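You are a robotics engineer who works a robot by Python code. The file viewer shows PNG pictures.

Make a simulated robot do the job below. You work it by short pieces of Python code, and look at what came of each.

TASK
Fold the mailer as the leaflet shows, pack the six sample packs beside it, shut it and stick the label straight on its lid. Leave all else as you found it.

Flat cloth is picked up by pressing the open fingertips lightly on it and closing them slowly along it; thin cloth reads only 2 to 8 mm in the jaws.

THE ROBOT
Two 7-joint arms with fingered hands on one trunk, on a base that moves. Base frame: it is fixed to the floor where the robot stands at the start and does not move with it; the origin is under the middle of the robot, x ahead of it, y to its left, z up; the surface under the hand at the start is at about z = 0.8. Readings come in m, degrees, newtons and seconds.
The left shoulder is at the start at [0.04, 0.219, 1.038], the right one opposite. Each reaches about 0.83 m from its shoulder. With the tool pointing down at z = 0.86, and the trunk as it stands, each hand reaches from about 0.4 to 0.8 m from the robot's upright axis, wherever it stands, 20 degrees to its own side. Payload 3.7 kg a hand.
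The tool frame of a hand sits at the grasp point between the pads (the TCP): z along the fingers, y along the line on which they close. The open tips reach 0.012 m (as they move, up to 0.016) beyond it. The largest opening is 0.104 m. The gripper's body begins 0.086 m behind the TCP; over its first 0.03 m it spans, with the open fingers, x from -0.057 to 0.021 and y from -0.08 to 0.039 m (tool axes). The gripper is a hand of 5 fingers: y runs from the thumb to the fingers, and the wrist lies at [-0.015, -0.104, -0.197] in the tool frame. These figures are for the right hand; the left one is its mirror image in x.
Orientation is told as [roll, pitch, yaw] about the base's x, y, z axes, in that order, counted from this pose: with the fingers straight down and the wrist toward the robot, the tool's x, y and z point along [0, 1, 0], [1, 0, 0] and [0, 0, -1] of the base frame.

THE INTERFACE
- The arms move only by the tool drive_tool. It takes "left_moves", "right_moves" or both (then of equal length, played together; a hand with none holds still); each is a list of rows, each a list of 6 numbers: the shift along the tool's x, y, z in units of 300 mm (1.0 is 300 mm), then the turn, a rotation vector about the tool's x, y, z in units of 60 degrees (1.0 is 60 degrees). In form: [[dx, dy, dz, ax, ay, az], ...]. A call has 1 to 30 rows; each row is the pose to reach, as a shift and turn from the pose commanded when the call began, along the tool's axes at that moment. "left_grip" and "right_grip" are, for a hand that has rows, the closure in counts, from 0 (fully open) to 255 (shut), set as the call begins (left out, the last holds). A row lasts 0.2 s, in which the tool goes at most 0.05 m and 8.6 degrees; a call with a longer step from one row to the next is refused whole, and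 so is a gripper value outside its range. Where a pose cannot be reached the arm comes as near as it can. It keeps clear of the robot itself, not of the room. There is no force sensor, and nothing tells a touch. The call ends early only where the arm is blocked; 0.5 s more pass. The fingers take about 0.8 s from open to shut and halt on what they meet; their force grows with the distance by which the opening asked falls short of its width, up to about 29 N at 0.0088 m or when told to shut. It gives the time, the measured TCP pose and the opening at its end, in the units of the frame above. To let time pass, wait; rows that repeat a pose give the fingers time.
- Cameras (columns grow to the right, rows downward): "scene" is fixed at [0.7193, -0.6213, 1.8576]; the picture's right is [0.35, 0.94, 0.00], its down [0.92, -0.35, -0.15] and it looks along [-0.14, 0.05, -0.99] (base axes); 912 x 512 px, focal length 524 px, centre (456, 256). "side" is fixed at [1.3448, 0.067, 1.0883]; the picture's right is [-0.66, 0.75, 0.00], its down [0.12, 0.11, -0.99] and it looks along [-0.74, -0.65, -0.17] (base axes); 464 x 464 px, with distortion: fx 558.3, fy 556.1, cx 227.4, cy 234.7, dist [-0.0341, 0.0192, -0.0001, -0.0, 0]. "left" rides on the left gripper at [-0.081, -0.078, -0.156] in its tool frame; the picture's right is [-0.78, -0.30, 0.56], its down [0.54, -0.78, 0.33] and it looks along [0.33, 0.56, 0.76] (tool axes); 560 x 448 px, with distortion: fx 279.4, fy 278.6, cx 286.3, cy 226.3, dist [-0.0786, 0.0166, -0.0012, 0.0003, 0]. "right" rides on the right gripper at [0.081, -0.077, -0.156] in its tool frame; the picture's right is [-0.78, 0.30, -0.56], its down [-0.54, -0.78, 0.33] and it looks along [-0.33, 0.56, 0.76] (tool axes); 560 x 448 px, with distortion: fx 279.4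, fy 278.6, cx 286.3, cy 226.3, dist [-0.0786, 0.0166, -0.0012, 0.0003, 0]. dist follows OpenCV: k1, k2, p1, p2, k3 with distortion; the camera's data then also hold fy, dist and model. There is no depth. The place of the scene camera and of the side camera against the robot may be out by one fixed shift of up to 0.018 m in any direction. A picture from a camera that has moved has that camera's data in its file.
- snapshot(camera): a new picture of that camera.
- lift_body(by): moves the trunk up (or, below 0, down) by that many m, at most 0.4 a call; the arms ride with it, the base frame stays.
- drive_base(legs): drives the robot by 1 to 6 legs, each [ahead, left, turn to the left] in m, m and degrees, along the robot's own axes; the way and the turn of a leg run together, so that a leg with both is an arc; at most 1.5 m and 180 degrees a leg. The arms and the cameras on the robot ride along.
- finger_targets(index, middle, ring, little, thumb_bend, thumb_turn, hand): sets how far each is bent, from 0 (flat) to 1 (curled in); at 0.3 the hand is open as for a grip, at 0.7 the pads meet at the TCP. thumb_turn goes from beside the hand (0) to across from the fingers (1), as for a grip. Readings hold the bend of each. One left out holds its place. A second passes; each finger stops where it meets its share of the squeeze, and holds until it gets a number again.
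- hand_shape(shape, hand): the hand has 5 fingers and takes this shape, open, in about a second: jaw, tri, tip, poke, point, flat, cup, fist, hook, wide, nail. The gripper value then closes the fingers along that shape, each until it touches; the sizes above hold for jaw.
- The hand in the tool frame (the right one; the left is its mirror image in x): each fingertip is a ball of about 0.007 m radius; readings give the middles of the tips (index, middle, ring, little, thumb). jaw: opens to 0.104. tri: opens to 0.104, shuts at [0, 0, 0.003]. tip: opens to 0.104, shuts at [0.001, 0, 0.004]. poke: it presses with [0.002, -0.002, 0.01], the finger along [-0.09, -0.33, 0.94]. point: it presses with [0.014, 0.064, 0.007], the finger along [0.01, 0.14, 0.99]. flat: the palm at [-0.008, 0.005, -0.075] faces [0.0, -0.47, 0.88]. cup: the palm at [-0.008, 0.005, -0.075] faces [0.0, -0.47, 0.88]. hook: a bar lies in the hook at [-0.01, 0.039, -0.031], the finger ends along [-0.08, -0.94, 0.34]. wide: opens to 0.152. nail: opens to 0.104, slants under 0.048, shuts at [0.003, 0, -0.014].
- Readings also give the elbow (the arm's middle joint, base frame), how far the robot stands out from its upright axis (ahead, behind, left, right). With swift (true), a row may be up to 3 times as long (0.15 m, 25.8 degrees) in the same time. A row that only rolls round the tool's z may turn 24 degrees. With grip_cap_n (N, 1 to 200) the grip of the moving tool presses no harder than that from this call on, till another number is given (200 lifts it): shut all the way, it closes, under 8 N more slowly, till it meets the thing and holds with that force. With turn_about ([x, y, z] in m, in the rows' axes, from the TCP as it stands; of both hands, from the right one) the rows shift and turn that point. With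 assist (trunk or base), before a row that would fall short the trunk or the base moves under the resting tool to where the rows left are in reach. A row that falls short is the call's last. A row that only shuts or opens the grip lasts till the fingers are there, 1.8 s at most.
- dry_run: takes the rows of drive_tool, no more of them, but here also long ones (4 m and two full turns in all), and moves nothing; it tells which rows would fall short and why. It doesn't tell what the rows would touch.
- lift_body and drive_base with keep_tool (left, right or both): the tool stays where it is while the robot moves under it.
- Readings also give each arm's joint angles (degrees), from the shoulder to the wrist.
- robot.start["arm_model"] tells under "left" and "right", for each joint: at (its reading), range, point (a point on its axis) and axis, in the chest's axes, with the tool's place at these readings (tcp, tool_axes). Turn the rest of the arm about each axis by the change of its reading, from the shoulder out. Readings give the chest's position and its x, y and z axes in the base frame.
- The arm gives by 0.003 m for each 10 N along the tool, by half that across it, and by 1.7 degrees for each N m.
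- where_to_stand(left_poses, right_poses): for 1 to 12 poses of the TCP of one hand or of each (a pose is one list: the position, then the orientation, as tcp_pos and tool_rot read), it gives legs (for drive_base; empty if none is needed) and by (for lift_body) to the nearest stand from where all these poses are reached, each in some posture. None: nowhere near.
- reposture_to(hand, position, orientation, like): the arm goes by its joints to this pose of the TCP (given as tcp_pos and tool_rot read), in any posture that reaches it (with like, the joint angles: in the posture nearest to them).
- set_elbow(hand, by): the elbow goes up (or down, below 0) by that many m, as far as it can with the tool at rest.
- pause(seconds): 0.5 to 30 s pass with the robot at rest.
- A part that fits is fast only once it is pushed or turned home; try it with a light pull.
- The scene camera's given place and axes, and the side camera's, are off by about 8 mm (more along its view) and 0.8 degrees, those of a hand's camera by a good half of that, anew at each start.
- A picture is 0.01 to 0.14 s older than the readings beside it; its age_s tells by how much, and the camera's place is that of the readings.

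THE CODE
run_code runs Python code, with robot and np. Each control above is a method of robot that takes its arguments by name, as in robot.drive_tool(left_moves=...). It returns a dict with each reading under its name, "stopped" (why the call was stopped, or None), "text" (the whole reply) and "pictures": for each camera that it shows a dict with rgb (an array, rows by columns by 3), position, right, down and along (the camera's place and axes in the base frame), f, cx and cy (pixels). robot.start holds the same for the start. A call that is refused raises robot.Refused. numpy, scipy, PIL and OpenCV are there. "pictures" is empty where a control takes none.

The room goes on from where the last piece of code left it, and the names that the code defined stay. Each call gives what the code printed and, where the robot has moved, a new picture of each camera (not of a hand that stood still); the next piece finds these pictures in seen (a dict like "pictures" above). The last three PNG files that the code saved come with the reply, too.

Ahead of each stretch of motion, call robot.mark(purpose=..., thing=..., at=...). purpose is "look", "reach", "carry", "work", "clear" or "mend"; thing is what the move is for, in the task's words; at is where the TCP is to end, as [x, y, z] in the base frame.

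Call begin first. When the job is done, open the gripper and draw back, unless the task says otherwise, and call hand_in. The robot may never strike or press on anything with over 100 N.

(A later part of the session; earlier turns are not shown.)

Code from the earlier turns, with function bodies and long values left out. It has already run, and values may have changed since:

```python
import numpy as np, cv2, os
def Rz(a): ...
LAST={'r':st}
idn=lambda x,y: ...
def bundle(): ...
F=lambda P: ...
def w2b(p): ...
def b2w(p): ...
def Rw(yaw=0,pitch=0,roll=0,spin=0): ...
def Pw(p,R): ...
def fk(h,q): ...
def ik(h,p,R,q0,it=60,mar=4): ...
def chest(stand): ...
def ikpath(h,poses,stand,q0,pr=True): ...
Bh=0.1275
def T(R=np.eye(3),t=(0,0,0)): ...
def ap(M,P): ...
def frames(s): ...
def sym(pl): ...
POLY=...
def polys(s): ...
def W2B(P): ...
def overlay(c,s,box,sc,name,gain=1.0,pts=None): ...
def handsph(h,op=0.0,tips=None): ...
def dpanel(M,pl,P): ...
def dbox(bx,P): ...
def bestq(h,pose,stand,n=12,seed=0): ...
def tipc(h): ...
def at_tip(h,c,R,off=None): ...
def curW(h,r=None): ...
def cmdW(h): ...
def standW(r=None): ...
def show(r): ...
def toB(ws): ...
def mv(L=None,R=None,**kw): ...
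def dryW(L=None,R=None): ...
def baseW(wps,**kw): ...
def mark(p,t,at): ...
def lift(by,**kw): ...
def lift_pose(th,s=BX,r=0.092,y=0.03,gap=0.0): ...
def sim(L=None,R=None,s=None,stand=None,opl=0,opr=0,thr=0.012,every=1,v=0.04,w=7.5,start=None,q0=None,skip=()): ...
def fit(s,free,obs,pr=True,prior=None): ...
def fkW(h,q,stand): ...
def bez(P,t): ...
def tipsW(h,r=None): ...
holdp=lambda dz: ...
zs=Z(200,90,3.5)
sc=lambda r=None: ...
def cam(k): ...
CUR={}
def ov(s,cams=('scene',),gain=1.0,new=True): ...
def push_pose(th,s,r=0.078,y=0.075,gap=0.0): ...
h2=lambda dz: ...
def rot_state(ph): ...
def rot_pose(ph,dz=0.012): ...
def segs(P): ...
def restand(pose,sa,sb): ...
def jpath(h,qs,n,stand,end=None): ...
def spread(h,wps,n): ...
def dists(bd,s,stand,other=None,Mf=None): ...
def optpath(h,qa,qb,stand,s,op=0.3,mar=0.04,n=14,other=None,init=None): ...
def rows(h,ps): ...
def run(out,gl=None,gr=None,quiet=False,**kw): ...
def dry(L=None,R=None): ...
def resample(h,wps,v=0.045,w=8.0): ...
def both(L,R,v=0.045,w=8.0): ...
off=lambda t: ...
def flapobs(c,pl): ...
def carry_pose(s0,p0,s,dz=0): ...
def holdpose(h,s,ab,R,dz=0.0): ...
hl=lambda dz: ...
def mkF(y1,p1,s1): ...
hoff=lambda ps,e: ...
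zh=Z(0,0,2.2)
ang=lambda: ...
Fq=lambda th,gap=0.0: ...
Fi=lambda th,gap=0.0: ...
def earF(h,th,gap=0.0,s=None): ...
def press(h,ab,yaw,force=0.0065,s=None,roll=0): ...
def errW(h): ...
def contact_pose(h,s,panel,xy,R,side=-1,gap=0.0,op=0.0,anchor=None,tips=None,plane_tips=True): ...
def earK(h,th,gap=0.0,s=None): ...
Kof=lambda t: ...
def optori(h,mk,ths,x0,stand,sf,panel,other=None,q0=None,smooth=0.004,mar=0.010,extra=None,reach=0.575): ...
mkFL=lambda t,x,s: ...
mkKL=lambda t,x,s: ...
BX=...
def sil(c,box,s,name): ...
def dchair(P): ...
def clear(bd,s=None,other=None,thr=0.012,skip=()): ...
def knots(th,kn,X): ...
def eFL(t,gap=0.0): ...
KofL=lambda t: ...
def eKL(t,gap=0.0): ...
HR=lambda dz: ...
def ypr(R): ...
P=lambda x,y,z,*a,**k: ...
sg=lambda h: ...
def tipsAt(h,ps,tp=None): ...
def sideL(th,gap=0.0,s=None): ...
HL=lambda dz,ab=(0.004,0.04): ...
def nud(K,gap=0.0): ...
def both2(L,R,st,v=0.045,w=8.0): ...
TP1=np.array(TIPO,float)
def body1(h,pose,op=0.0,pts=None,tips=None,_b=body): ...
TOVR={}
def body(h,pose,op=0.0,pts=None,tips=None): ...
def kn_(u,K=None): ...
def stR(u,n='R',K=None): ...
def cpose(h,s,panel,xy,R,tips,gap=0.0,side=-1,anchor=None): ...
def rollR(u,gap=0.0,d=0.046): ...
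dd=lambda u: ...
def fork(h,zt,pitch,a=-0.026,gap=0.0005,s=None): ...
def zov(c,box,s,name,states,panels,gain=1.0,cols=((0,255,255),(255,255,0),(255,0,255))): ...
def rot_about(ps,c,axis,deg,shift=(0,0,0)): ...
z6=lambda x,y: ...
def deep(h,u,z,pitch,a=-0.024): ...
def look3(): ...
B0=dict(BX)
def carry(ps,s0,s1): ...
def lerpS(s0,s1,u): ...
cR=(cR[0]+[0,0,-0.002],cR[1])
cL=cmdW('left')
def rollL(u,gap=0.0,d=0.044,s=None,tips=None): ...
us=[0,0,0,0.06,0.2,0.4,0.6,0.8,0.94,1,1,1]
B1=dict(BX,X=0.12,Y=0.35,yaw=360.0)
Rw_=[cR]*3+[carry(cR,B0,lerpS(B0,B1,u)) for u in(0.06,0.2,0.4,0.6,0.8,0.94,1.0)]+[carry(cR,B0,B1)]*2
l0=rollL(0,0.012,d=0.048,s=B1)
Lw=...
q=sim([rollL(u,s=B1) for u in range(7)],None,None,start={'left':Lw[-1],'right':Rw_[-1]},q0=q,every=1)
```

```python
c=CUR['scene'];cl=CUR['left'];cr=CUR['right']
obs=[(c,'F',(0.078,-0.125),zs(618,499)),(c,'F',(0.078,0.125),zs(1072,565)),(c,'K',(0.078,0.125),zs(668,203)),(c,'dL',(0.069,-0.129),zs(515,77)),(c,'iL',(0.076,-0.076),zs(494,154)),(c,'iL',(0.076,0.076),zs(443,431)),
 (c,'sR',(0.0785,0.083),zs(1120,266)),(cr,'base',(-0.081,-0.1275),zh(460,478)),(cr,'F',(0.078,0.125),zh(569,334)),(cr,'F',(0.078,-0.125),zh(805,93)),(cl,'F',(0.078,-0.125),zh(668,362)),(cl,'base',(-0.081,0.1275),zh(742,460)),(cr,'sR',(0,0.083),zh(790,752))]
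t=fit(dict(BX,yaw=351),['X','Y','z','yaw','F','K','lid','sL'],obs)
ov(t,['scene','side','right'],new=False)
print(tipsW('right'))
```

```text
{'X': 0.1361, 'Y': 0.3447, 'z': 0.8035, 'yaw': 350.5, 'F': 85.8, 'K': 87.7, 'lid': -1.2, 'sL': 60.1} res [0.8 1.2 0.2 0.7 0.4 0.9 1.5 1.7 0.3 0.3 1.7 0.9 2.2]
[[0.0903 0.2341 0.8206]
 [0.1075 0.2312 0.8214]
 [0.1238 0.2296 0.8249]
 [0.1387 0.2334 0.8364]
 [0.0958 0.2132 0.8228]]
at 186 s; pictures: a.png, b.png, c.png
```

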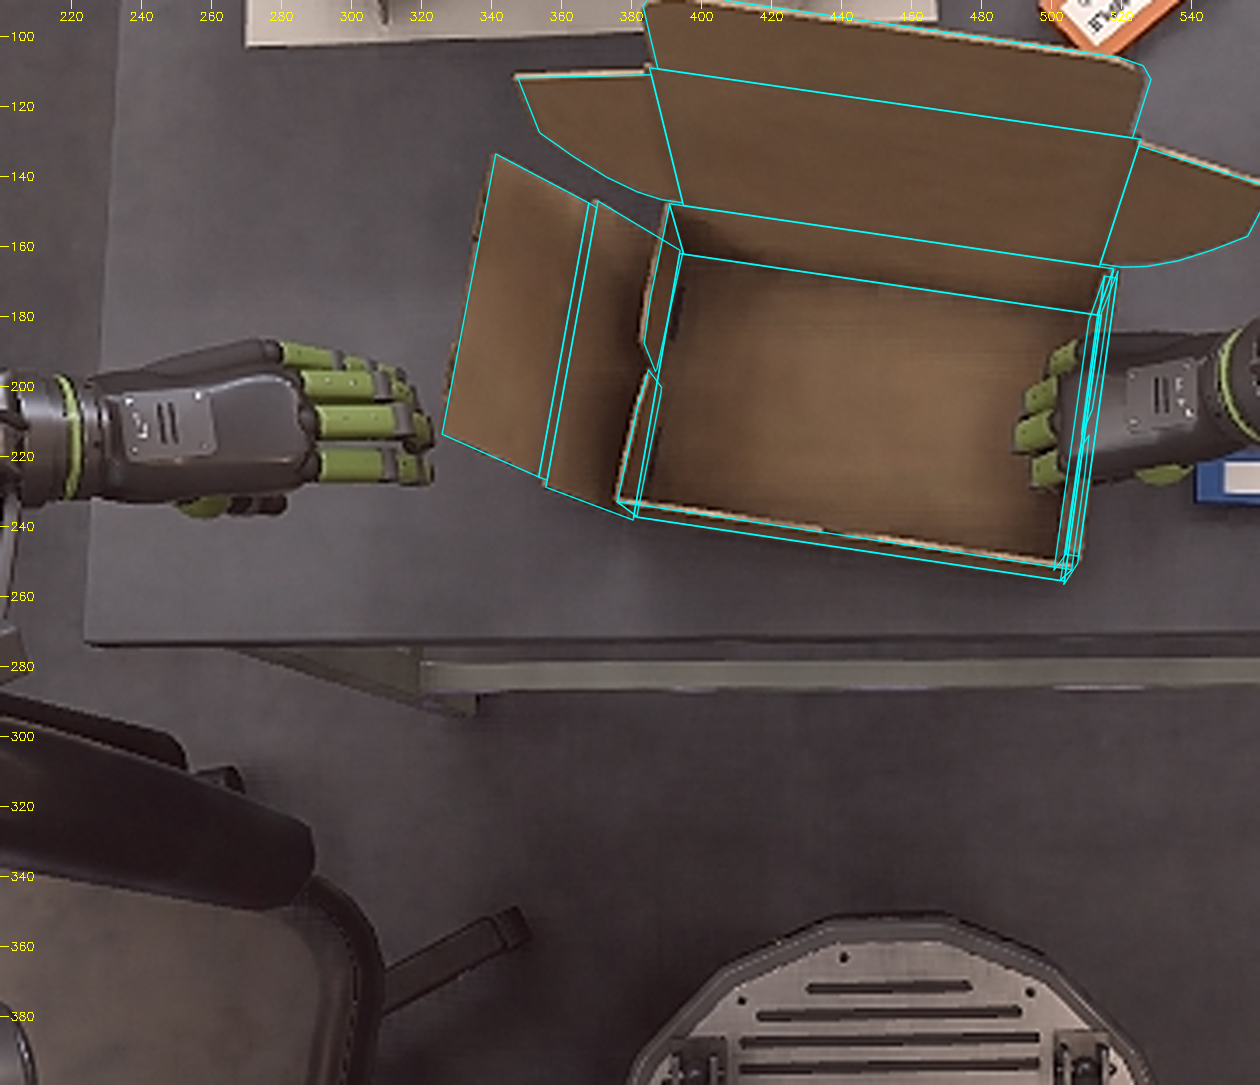

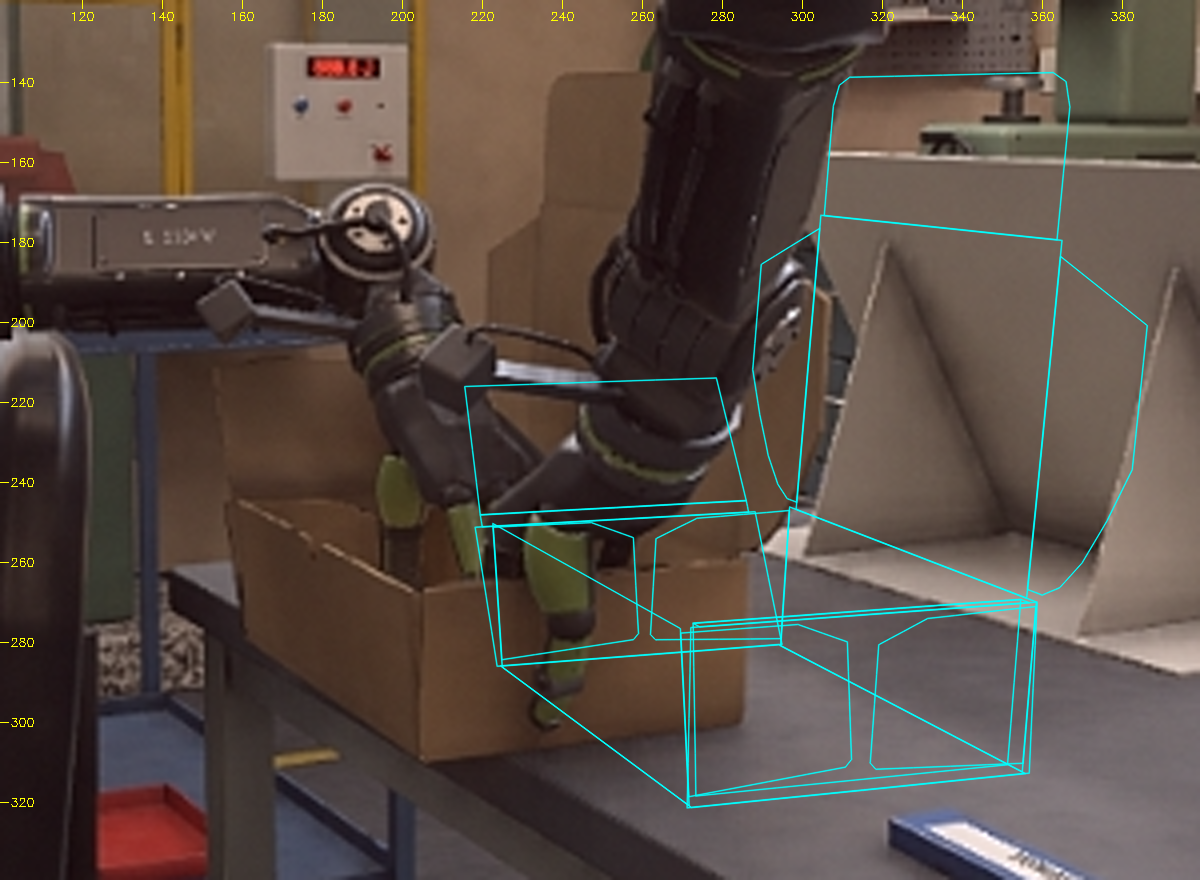

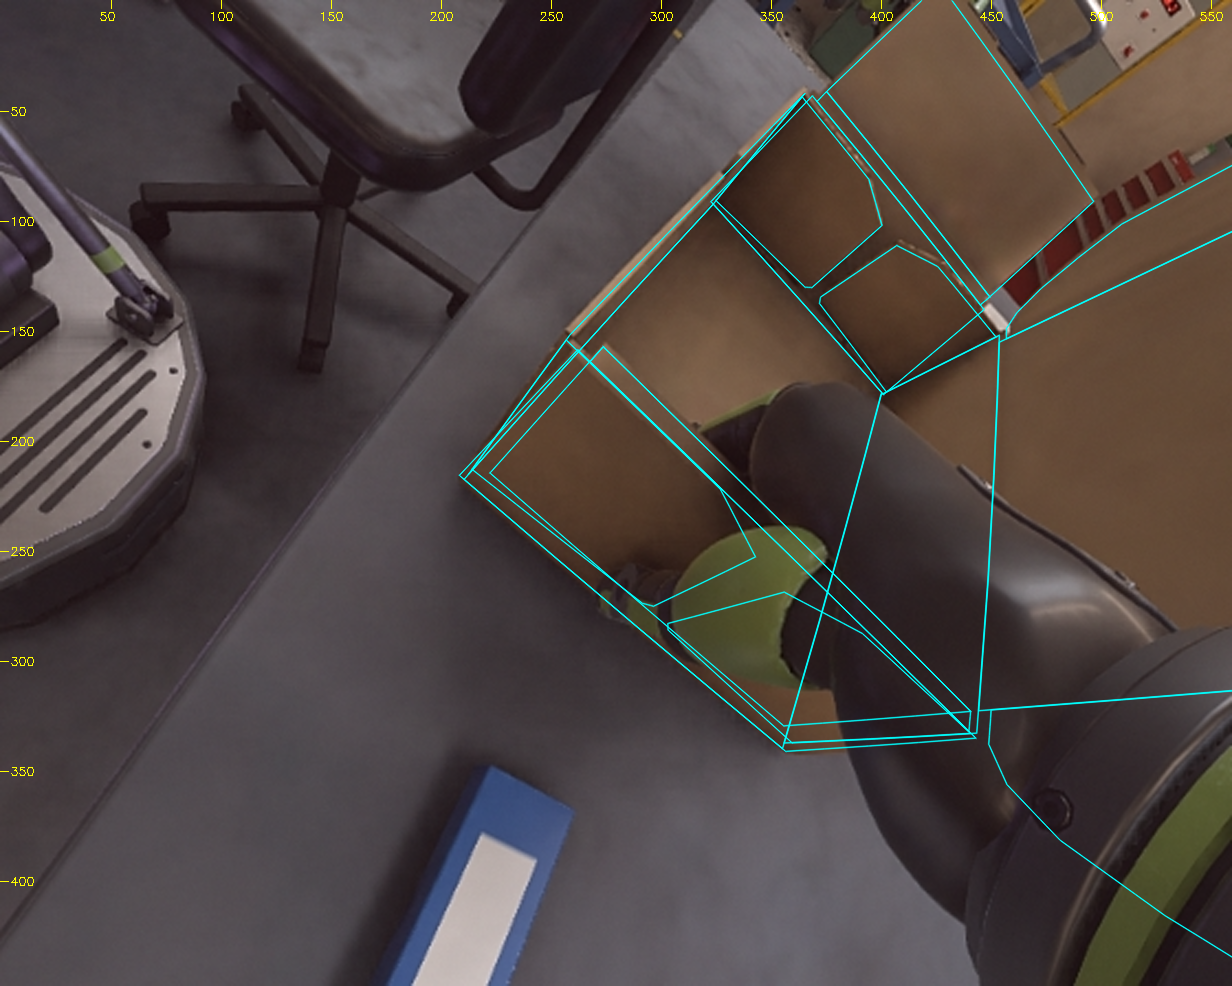

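```python
BX.update(t);BX['z']=0.805
cR=cmdW('right');pc=np.array([0.098,0.223,0.82])
p1=rot_about(cR,pc,[0,0,1],10)
mark('carry','mailer (set it straight)',p1[0])
mv(None,[p1],v=0.02,w=3.5,quiet=True)
Q=Rz(10)[:2,:2];xy=pc[:2]+Q@(np.array([BX['X'],BX['Y']])-pc[:2]);BX.update(X=xy[0],Y=xy[1],yaw=BX['yaw']+10)
HR=lambda dz,ab=(0.004,-0.04):holdpose('right',BX,ab,Rw(yaw=ang()+85,pitch=3),dz+0.003)
up=[(p1[0]+[0,0.008,0.003],p1[1]),(p1[0]+[0,0.012,0.008],p1[1]),(p1[0]+[0.002,0.016,0.05],Rw(96,2)),(p1[0]+[0.006,0.03,0.082],Rw(92,3)),(HR(0.09)[0]+[0,-0.015,0],HR(0)[1]),HR(0.055),HR(0.012)]
sim(None,up,BX,opl=0.73,opr=0.73,every=2)
mark('clear','mailer: right side wall',HR(0.012)[0])
mv(None,up,v=[0.008,0.008,0.04,0.04,0.04,0.04,0.04],gr=70)
ov(BX,['scene','right','left'])
```

```text
0 r [0.098 0.216 0.828] [  75   27 -106   55  -44   57   88] table/tip:11 base/tip:8 sR/palm:9 rR/fing:7 iR/fing:7
2 r [0.099 0.222 0.854] [  77   29 -104   60  -47   56   93] 
4 r [0.104 0.238 0.907] [  82   32 -103   68  -49   53  105] 
6 r [0.119 0.294 0.909] [  82   25 -104   66  -52   47  117] 
8 r [0.119 0.309 0.853] [  75   20 -102   59  -54   45  112] 
9 r [0.119 0.309 0.831] [  72   19 -100   55  -54   45  110] base/tip:11
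t 190.6 stopped None stand [-0.429  0.338  0.2    1.235]
  l [0.0807 0.6285 0.894 ] err mm [ 1.2  1.7 -2. ] deg 0.4 w 0.0736 q [ 38  40 -22  63 -83  86  97] elb [-0.23  0.76  1.05] bend [0.42, 0.41, 0.41, 0.41, 0.42, 0.99]
  r [0.1194 0.3117 0.8305] err mm [ 0.7  2.4 -0.9] deg 0.4 w 0.0762 q [  76   17 -109   54  -44   43  106] elb [-0.1   0.05  1.15] bend [0.41, 0.41, 0.41, 0.41, 0.41, 0.99]
at 191 s; pictures: scene, right, side, a.png, b.png, c.png
```

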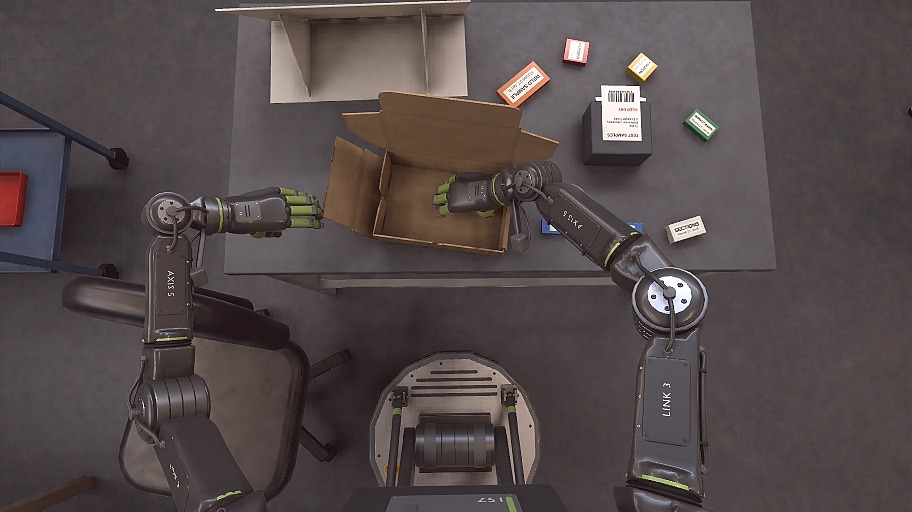

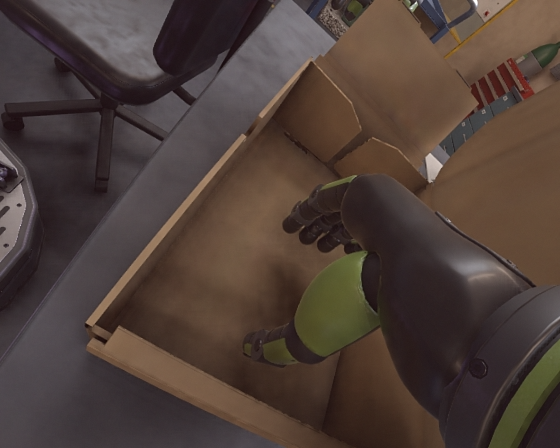

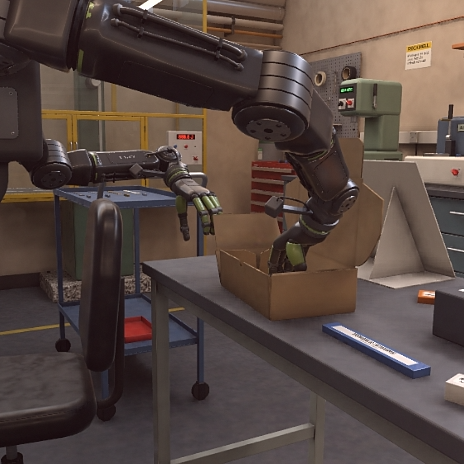

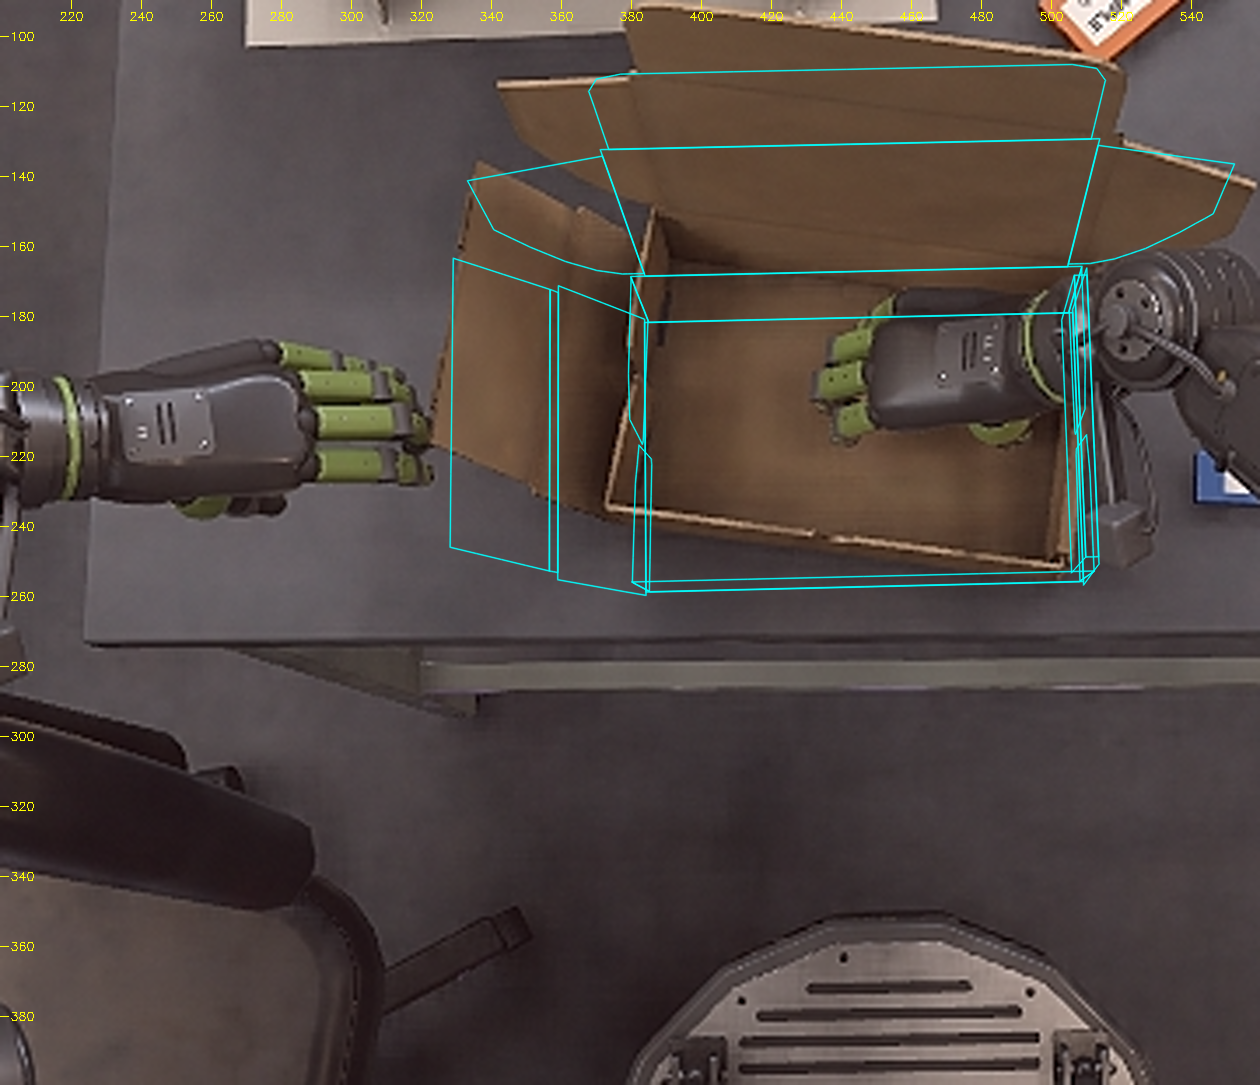

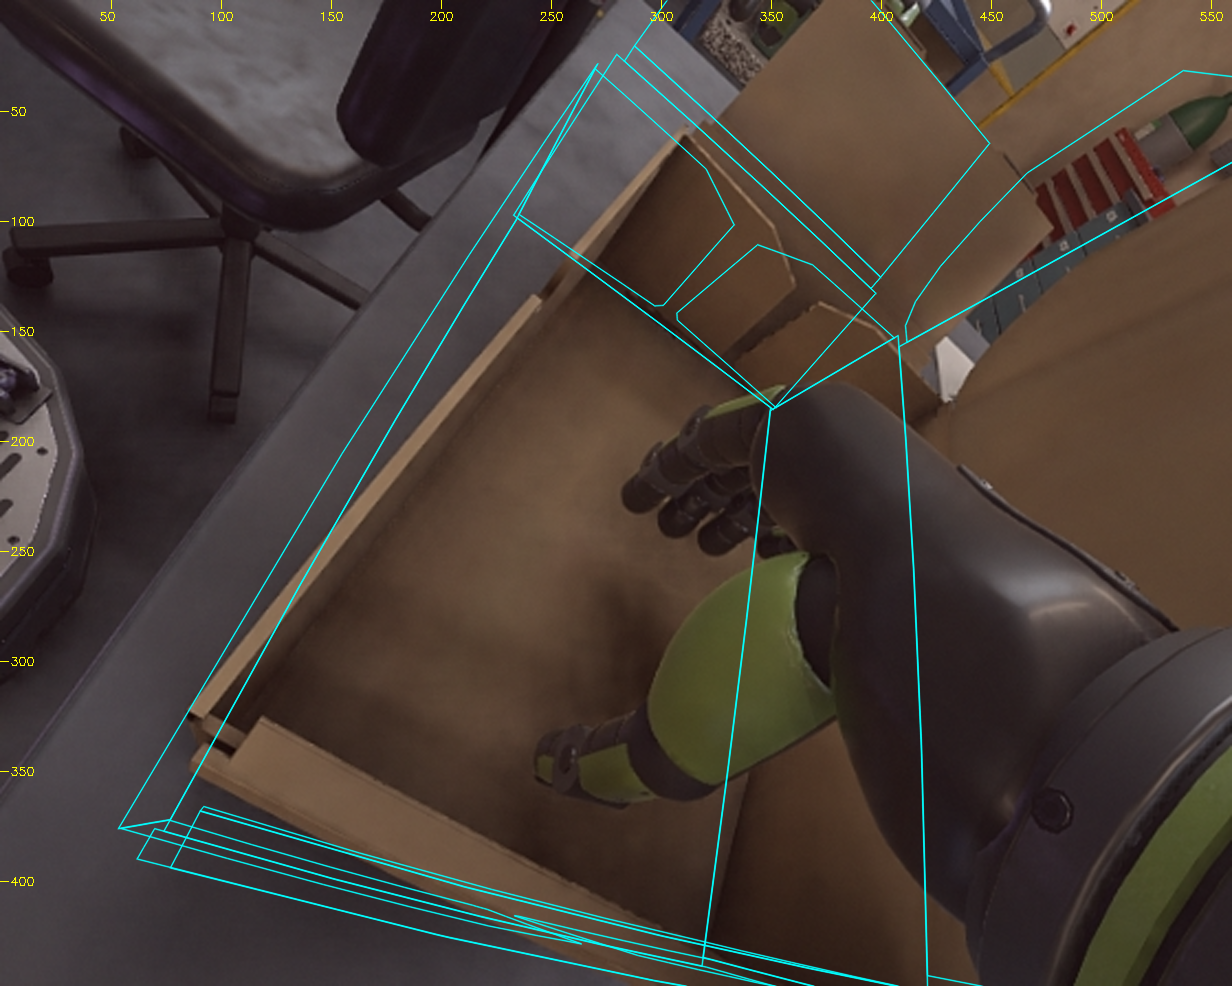

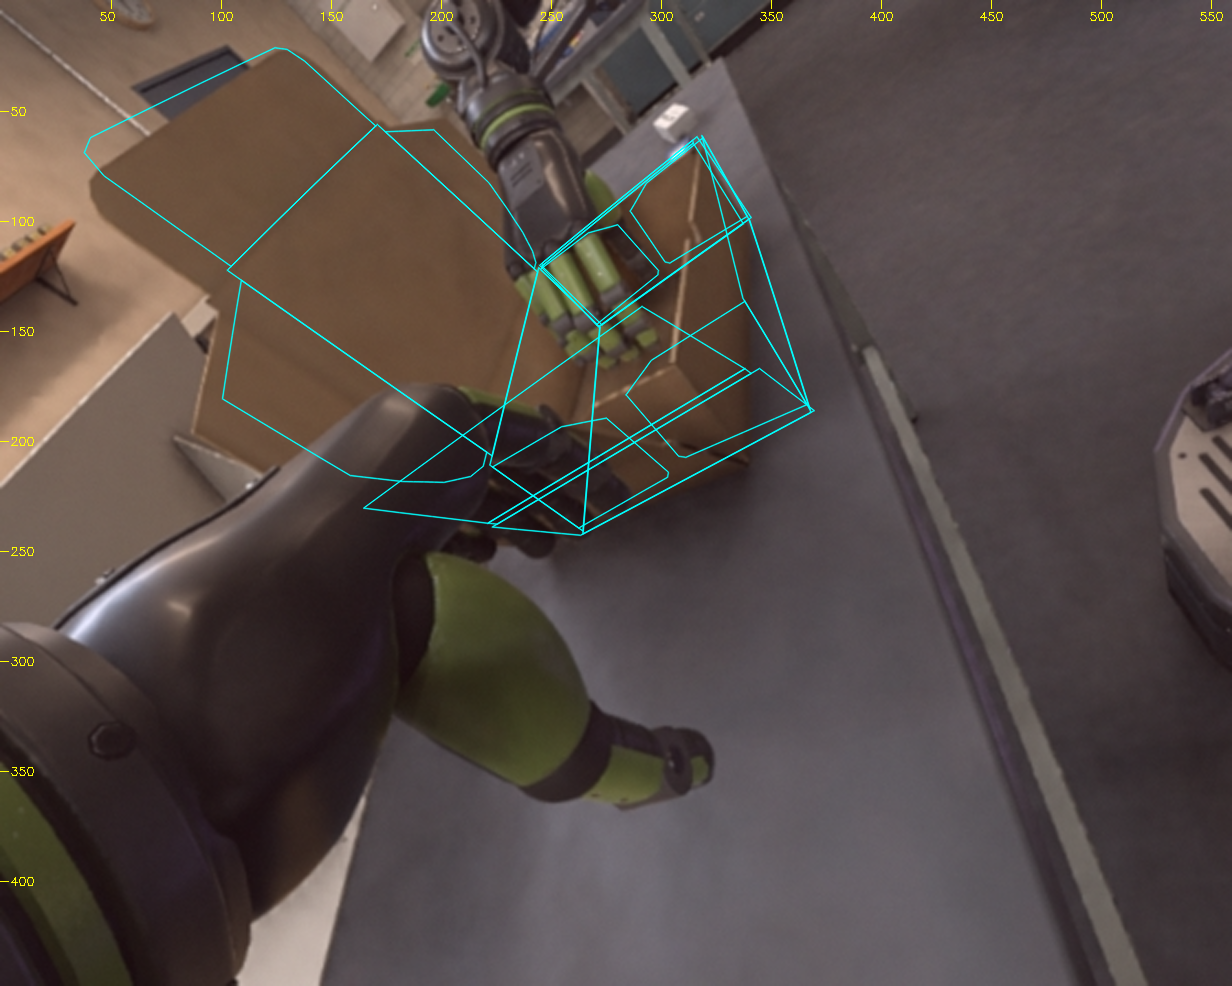

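```python
c=CUR['scene'];cl=CUR['left'];cr=CUR['right']
obs=[(c,'F',(0.078,-0.125),zs(608,508)),(c,'F',(0.078,0.125),zs(1062,566)),(c,'K',(0.078,0.125),zs(654,208)),(c,'dL',(0.069,-0.129),zs(498,85)),(c,'dR',(0.069,0.129),zs(1254,185)),(c,'iL',(0.076,-0.076),zs(479,162)),(c,'iL',(0.076,0.076),zs(432,443)),
 (cr,'F',(0.078,0.125),zh(197,712)),(cr,'F',(0.078,-0.125),zh(686,133)),(cr,'iL',(0.076,-0.076),zh(1052,222)),(cl,'F',(0.078,-0.125),zh(674,365)),(cl,'base',(-0.081,0.1275),zh(748,462))]
t=fit(dict(BX,yaw=351.5,X=0.135,Y=0.35),['X','Y','yaw','F','K','lid','sL'],obs)
BX.update(t)
KL=np.array([# s r i  y  yaw pitch roll
 [61,0,0,0.036,-72,16,0],[68,10,9,0.036,-74,18,0],[80,16,14,0.034,-78,20,0],
 [90,24,18,0.032,-82,20,0],[90,40,30,0.030,-85,17,0],[90,55,38,0.028,-87,13,0],[90,70,42,0.028,-88,10,0]],float)
l0=rollL(0,0.012,d=0.048);print(l0[0],cmdW('left')[0])
TOVR['left']=TP1
pathL=[l0]+[rollL(u) for u in range(6)]+[deep('left',0.003,0.06,9,a=-0.028),deep('left',0.002,0.034,4,a=-0.028),deep('left',0.0,0.0145,1,a=-0.028),deep('left',-0.012,0.0165,1,a=-0.028)]
q=sim(pathL,None,None,every=2);TOVR.clear()
print(dryW(pathL,None))
```

```text
{'X': 0.134, 'Y': 0.3506, 'yaw': 351.6, 'F': 85.8, 'K': 87.0, 'lid': -0.0, 'sL': 60.3} res [0.4 1.1 0.1 0.8 1.2 0.5 0.7 0.5 4.3 2.6 2.8 0.3]
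[0.1188 0.6334 0.8915] [0.0795 0.6269 0.896 ]
0 l [0.099 0.63  0.894] [ 43  38 -25  56 -83  87  95] 
2 l [0.117 0.621 0.894] [ 48  36 -29  50 -82  86  93] 
4 l [0.114 0.567 0.915] [ 48  34 -32  56 -79  85  97] 
6 l [0.115 0.513 0.912] [ 51  29 -37  54 -78  85  95] 
8 l [0.121 0.489 0.884] [ 55  24 -45  48 -82  84  92] 
10 l [0.125 0.479 0.843] [ 57  20 -52  43 -88  80  90] 
12 l [0.127 0.493 0.825] [ 58  19 -54  39 -88  79  88] table/tip:12
DRY: every row is in reach
True
at 191 s; pictures: scene, side
```

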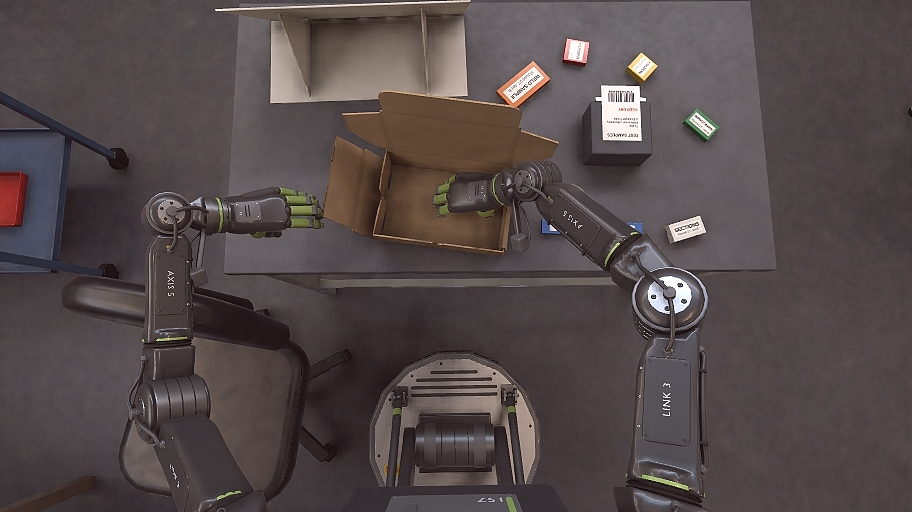

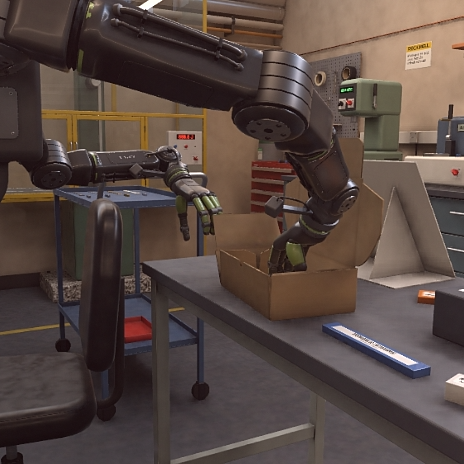

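```python
TP2=np.array([[0.006,0.0245,0.0065],[-0.011,0.0245,0.007],[-0.0275,0.025,0.002],[-0.042,0.026,-0.0115],[0,-0.025,0.0035]])
dL_=lambda u:np.interp(u,[0,3,4,5],[0.047,0.044,0.038,0.033])
def forkL(zt,pitch,gap=0.0005,a=-0.028):
    R=Rw(yaw=ang()-89,pitch=pitch);return (ap(frames(BX)['base'],[a,Bh+0.008+gap,zt])[0]-R@(TP2[4]*sg('left')),R)
l0=rollL(0,0.008,d=0.047,tips=TP2)
pathL=[l0]+[rollL(u,d=dL_(u),tips=TP2) for u in np.arange(0.5,5.01,0.5)]+[forkL(0.066,10,0.002),forkL(0.05,7),forkL(0.032,5),forkL(0.0135,3)]
for p in pathL[6:]: print(p[0].round(3),((tipsAt('left',p,TP2)[[0,1,4]]-[BX['X'],BX['Y'],0.805])@Rz(BX['yaw'])).round(3).tolist())
hp=hoff(press('right',(0.004,-0.04),ang()+85,force=0.0075),errW('right'))
TOVR['left']=TP2
sim(pathL[9:],None,dict(BX,sL=90,rL=95,iL=40),start={'left':pathL[8],'right':hp},opr=0.73,skip=('iL',),v=0.02,every=2);TOVR.clear()
```

```text
[0.115 0.482 0.927] [[-0.04, 0.101, 0.124], [-0.024, 0.103, 0.124], [-0.041, 0.149, 0.11]]
[0.116 0.474 0.919] [[-0.039, 0.094, 0.115], [-0.023, 0.096, 0.115], [-0.039, 0.142, 0.102]]
[0.116 0.47  0.909] [[-0.038, 0.09, 0.105], [-0.022, 0.091, 0.105], [-0.037, 0.138, 0.094]]
[0.118 0.468 0.902] [[-0.037, 0.088, 0.097], [-0.021, 0.089, 0.097], [-0.035, 0.137, 0.087]]
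[0.119 0.468 0.895] [[-0.036, 0.088, 0.089], [-0.02, 0.089, 0.089], [-0.033, 0.137, 0.081]]
[0.123 0.467 0.879] [[-0.033, 0.088, 0.072], [-0.016, 0.088, 0.071], [-0.028, 0.138, 0.066]]
[0.123 0.465 0.862] [[-0.033, 0.086, 0.053], [-0.016, 0.087, 0.053], [-0.028, 0.136, 0.05]]
[0.123 0.465 0.843] [[-0.033, 0.086, 0.033], [-0.016, 0.087, 0.033], [-0.028, 0.136, 0.032]]
[0.123 0.465 0.823] [[-0.033, 0.086, 0.013], [-0.016, 0.087, 0.013], [-0.028, 0.136, 0.013]]
0 l [0.118 0.468 0.902] [ 52  22 -36  53 -88  86  97] eFL/tip:10 sL/tip:5 rL/tip:5
2 l [0.123 0.467 0.879] [ 55  20 -42  47 -90  85  93] eFL/tip:7 sL/tip:2 rL/tip:7
4 l [0.123 0.465 0.843] [ 55  18 -46  44 -92  81  92] F/tip:8 eFL/tip:5 sL/tip:0 sL/thumb:8 rL/thumb:9
5 l [0.123 0.465 0.823] [ 55  16 -48  41 -93  79  90] table/tip:7 base/tip:5 F/tip:6 eFL/tip:5 eFL/thumb:8 sL/tip:0 sL/thumb:3 rL/thumb:3
at 191 s; pictures: none, as the robot has not moved
```

```python
def cpose(h,s,panel,xy,R,tips,gap=0.0,side=-1,anchor=None):
    "tips in the right hand's frame; only the four fingertips see the panel as a plane"
    M=frames(s)[panel];tp=np.array(tips)*sg(h);S_,tag=handsph(h,0,tp);an=tp[:2].mean(0) if anchor is None else np.array(anchor)
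    rel=(S_[:,:3]-an)@R.T;idx=np.arange(len(tag));fm=(idx<44)&(tag!='palm');tm=(tag=='tip')&(idx<44)
    def g(d):
        P_=ap(M,[xy[0],xy[1],side*d])[0]+rel;x=dpanel(M,POLY[panel],P_)-S_[:,3]
        x[tm]=(side*((P_[tm]-M[:3,3])@M[:3,2])-0.001-S_[tm,3]);return x[fm].min()-gap
    d=0.08
    for i in range(60):
        x=g(d)
        if x<2e-4: break
        d-=x
    return (ap(M,[xy[0],xy[1],side*d])[0]-R@an,R)
l0=rollL(0,0.008,d=0.047,tips=TP2)
pathL=[l0]+[rollL(u,d=dL_(u),tips=TP2) for u in np.arange(0.5,5.01,0.5)]+[forkL(0.066,10,0.002),forkL(0.05,7),forkL(0.032,5),forkL(0.0135,3)]
for p in pathL: print(p[0].round(3),((tipsAt('left',p,TP2)[[0,2,4]]-[BX['X'],BX['Y'],0.805])@Rz(BX['yaw'])).round(3).tolist())
TOVR['left']=TP2*sg('left')
sim([l0],None,BX,opr=0.73,v=0.015,thr=0.02)
sim(pathL[9:],None,dict(BX,sL=90,rL=95,iL=40),start={'left':pathL[8],'right':hp},opr=0.73,skip=('iL',),v=0.02,every=2);TOVR.clear()
```

```text
[0.124 0.602 0.903] [[-0.044, 0.221, 0.098], [-0.012, 0.232, 0.103], [-0.053, 0.269, 0.088]]
[0.121 0.574 0.921] [[-0.044, 0.193, 0.117], [-0.012, 0.204, 0.121], [-0.053, 0.241, 0.105]]
[0.118 0.552 0.929] [[-0.044, 0.171, 0.125], [-0.012, 0.181, 0.13], [-0.052, 0.218, 0.113]]
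[0.117 0.532 0.932] [[-0.043, 0.151, 0.129], [-0.011, 0.16, 0.134], [-0.049, 0.198, 0.116]]
[0.116 0.513 0.933] [[-0.042, 0.132, 0.13], [-0.01, 0.14, 0.134], [-0.046, 0.18, 0.116]]
[0.115 0.497 0.931] [[-0.041, 0.116, 0.128], [-0.009, 0.123, 0.132], [-0.044, 0.164, 0.114]]
[0.115 0.481 0.926] [[-0.04, 0.101, 0.124], [-0.007, 0.106, 0.128], [-0.041, 0.148, 0.11]]
[0.115 0.474 0.918] [[-0.039, 0.094, 0.114], [-0.006, 0.098, 0.119], [-0.039, 0.142, 0.102]]
[0.116 0.469 0.909] [[-0.038, 0.089, 0.105], [-0.005, 0.093, 0.109], [-0.037, 0.138, 0.093]]
[0.118 0.468 0.902] [[-0.037, 0.088, 0.097], [-0.004, 0.091, 0.101], [-0.035, 0.137, 0.087]]
[0.119 0.468 0.895] [[-0.036, 0.088, 0.089], [-0.003, 0.09, 0.094], [-0.033, 0.137, 0.081]]
[0.123 0.467 0.879] [[-0.033, 0.088, 0.072], [0.0, 0.089, 0.076], [-0.028, 0.138, 0.066]]
[0.123 0.465 0.862] [[-0.033, 0.086, 0.053], [0.0, 0.087, 0.058], [-0.028, 0.136, 0.05]]
[0.123 0.465 0.843] [[-0.033, 0.086, 0.033], [0.0, 0.087, 0.038], [-0.028, 0.136, 0.032]]
[0.123 0.465 0.823] [[-0.033, 0.086, 0.013], [0.0, 0.087, 0.018], [-0.028, 0.136, 0.013]]
0 l [0.091 0.621 0.898] [ 40  39 -24  61 -83  85  98] 
1 l [0.102 0.614 0.899] [ 43  38 -27  58 -83  85  97] iL/fing:15
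2 l [0.113 0.608 0.901] [ 46  37 -29  55 -82  85  96] iL/fing:11
3 l [0.124 0.602 0.903] [ 49  35 -31  52 -82  84  96] iL/tip:17 iL/fing:6
0 l [0.118 0.468 0.902] [ 52  22 -36  53 -88  86  97] eFL/tip:10 sL/tip:5 rL/tip:5
2 l [0.123 0.467 0.879] [ 55  19 -42  47 -90  85  93] eFL/tip:7 sL/tip:2 rL/tip:7
4 l [0.123 0.465 0.843] [ 55  18 -46  44 -92  81  92] eFL/tip:5 sL/tip:0 sL/thumb:8 rL/thumb:9
5 l [0.123 0.465 0.823] [ 55  16 -48  41 -93  79  90] table/tip:7 base/tip:5 eFL/tip:5 eFL/thumb:8 sL/tip:0 sL/thumb:3 rL/thumb:3
at 191 s; pictures: none, as the robot has not moved
```

```python
eL=errW('left')*[1,0.3,1]
mark('reach','mailer base (hold it), left side wall',l0[0])
a_,b_=both([hoff(l0,eL)],[hp],v=0.02)
mv(a_,b_,v=0.05,gl=168,quiet=True)
print(LAST['r']['left_fingertips'])
mark('work','mailer: left inner wall',pathL[11][0])
mv([hoff(p,eL) for p in pathL[1:12]],None,v=0.018,w=6)
ov(dict(BX,sL=90,rL=80,iL=35),['scene','right','left'])
```

```text
[[-0.0058, 0.0237, 0.0041], [0.0116, 0.0239, 0.0036], [0.027, 0.0258, -0.0001], [0.0411, 0.0281, -0.0121], [0.0003, -0.0257, 0.0026]]
t 196.0 stopped None stand [-0.43   0.339  0.2    1.235]
  l [0.1235 0.4651 0.8799] err mm [ 1.4 -1.2 -0.9] deg 0.4 w 0.0374 q [ 55  18 -38  45 -93  87  93] elb [-0.13  0.64  1.07] bend [0.56, 0.56, 0.58, 0.58, 0.56, 1.0]
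  r [0.1336 0.3088 0.8146] err mm [2.1 0.8 4.6] deg 0.5 w 0.0718 q [  76   15 -112   52  -46   36  115] elb [-0.09  0.06  1.15] bend [0.42, 0.42, 0.41, 0.41, 0.43, 0.99]
at 196 s; pictures: scene, right, left, side, a.png, b.png, c.png
```

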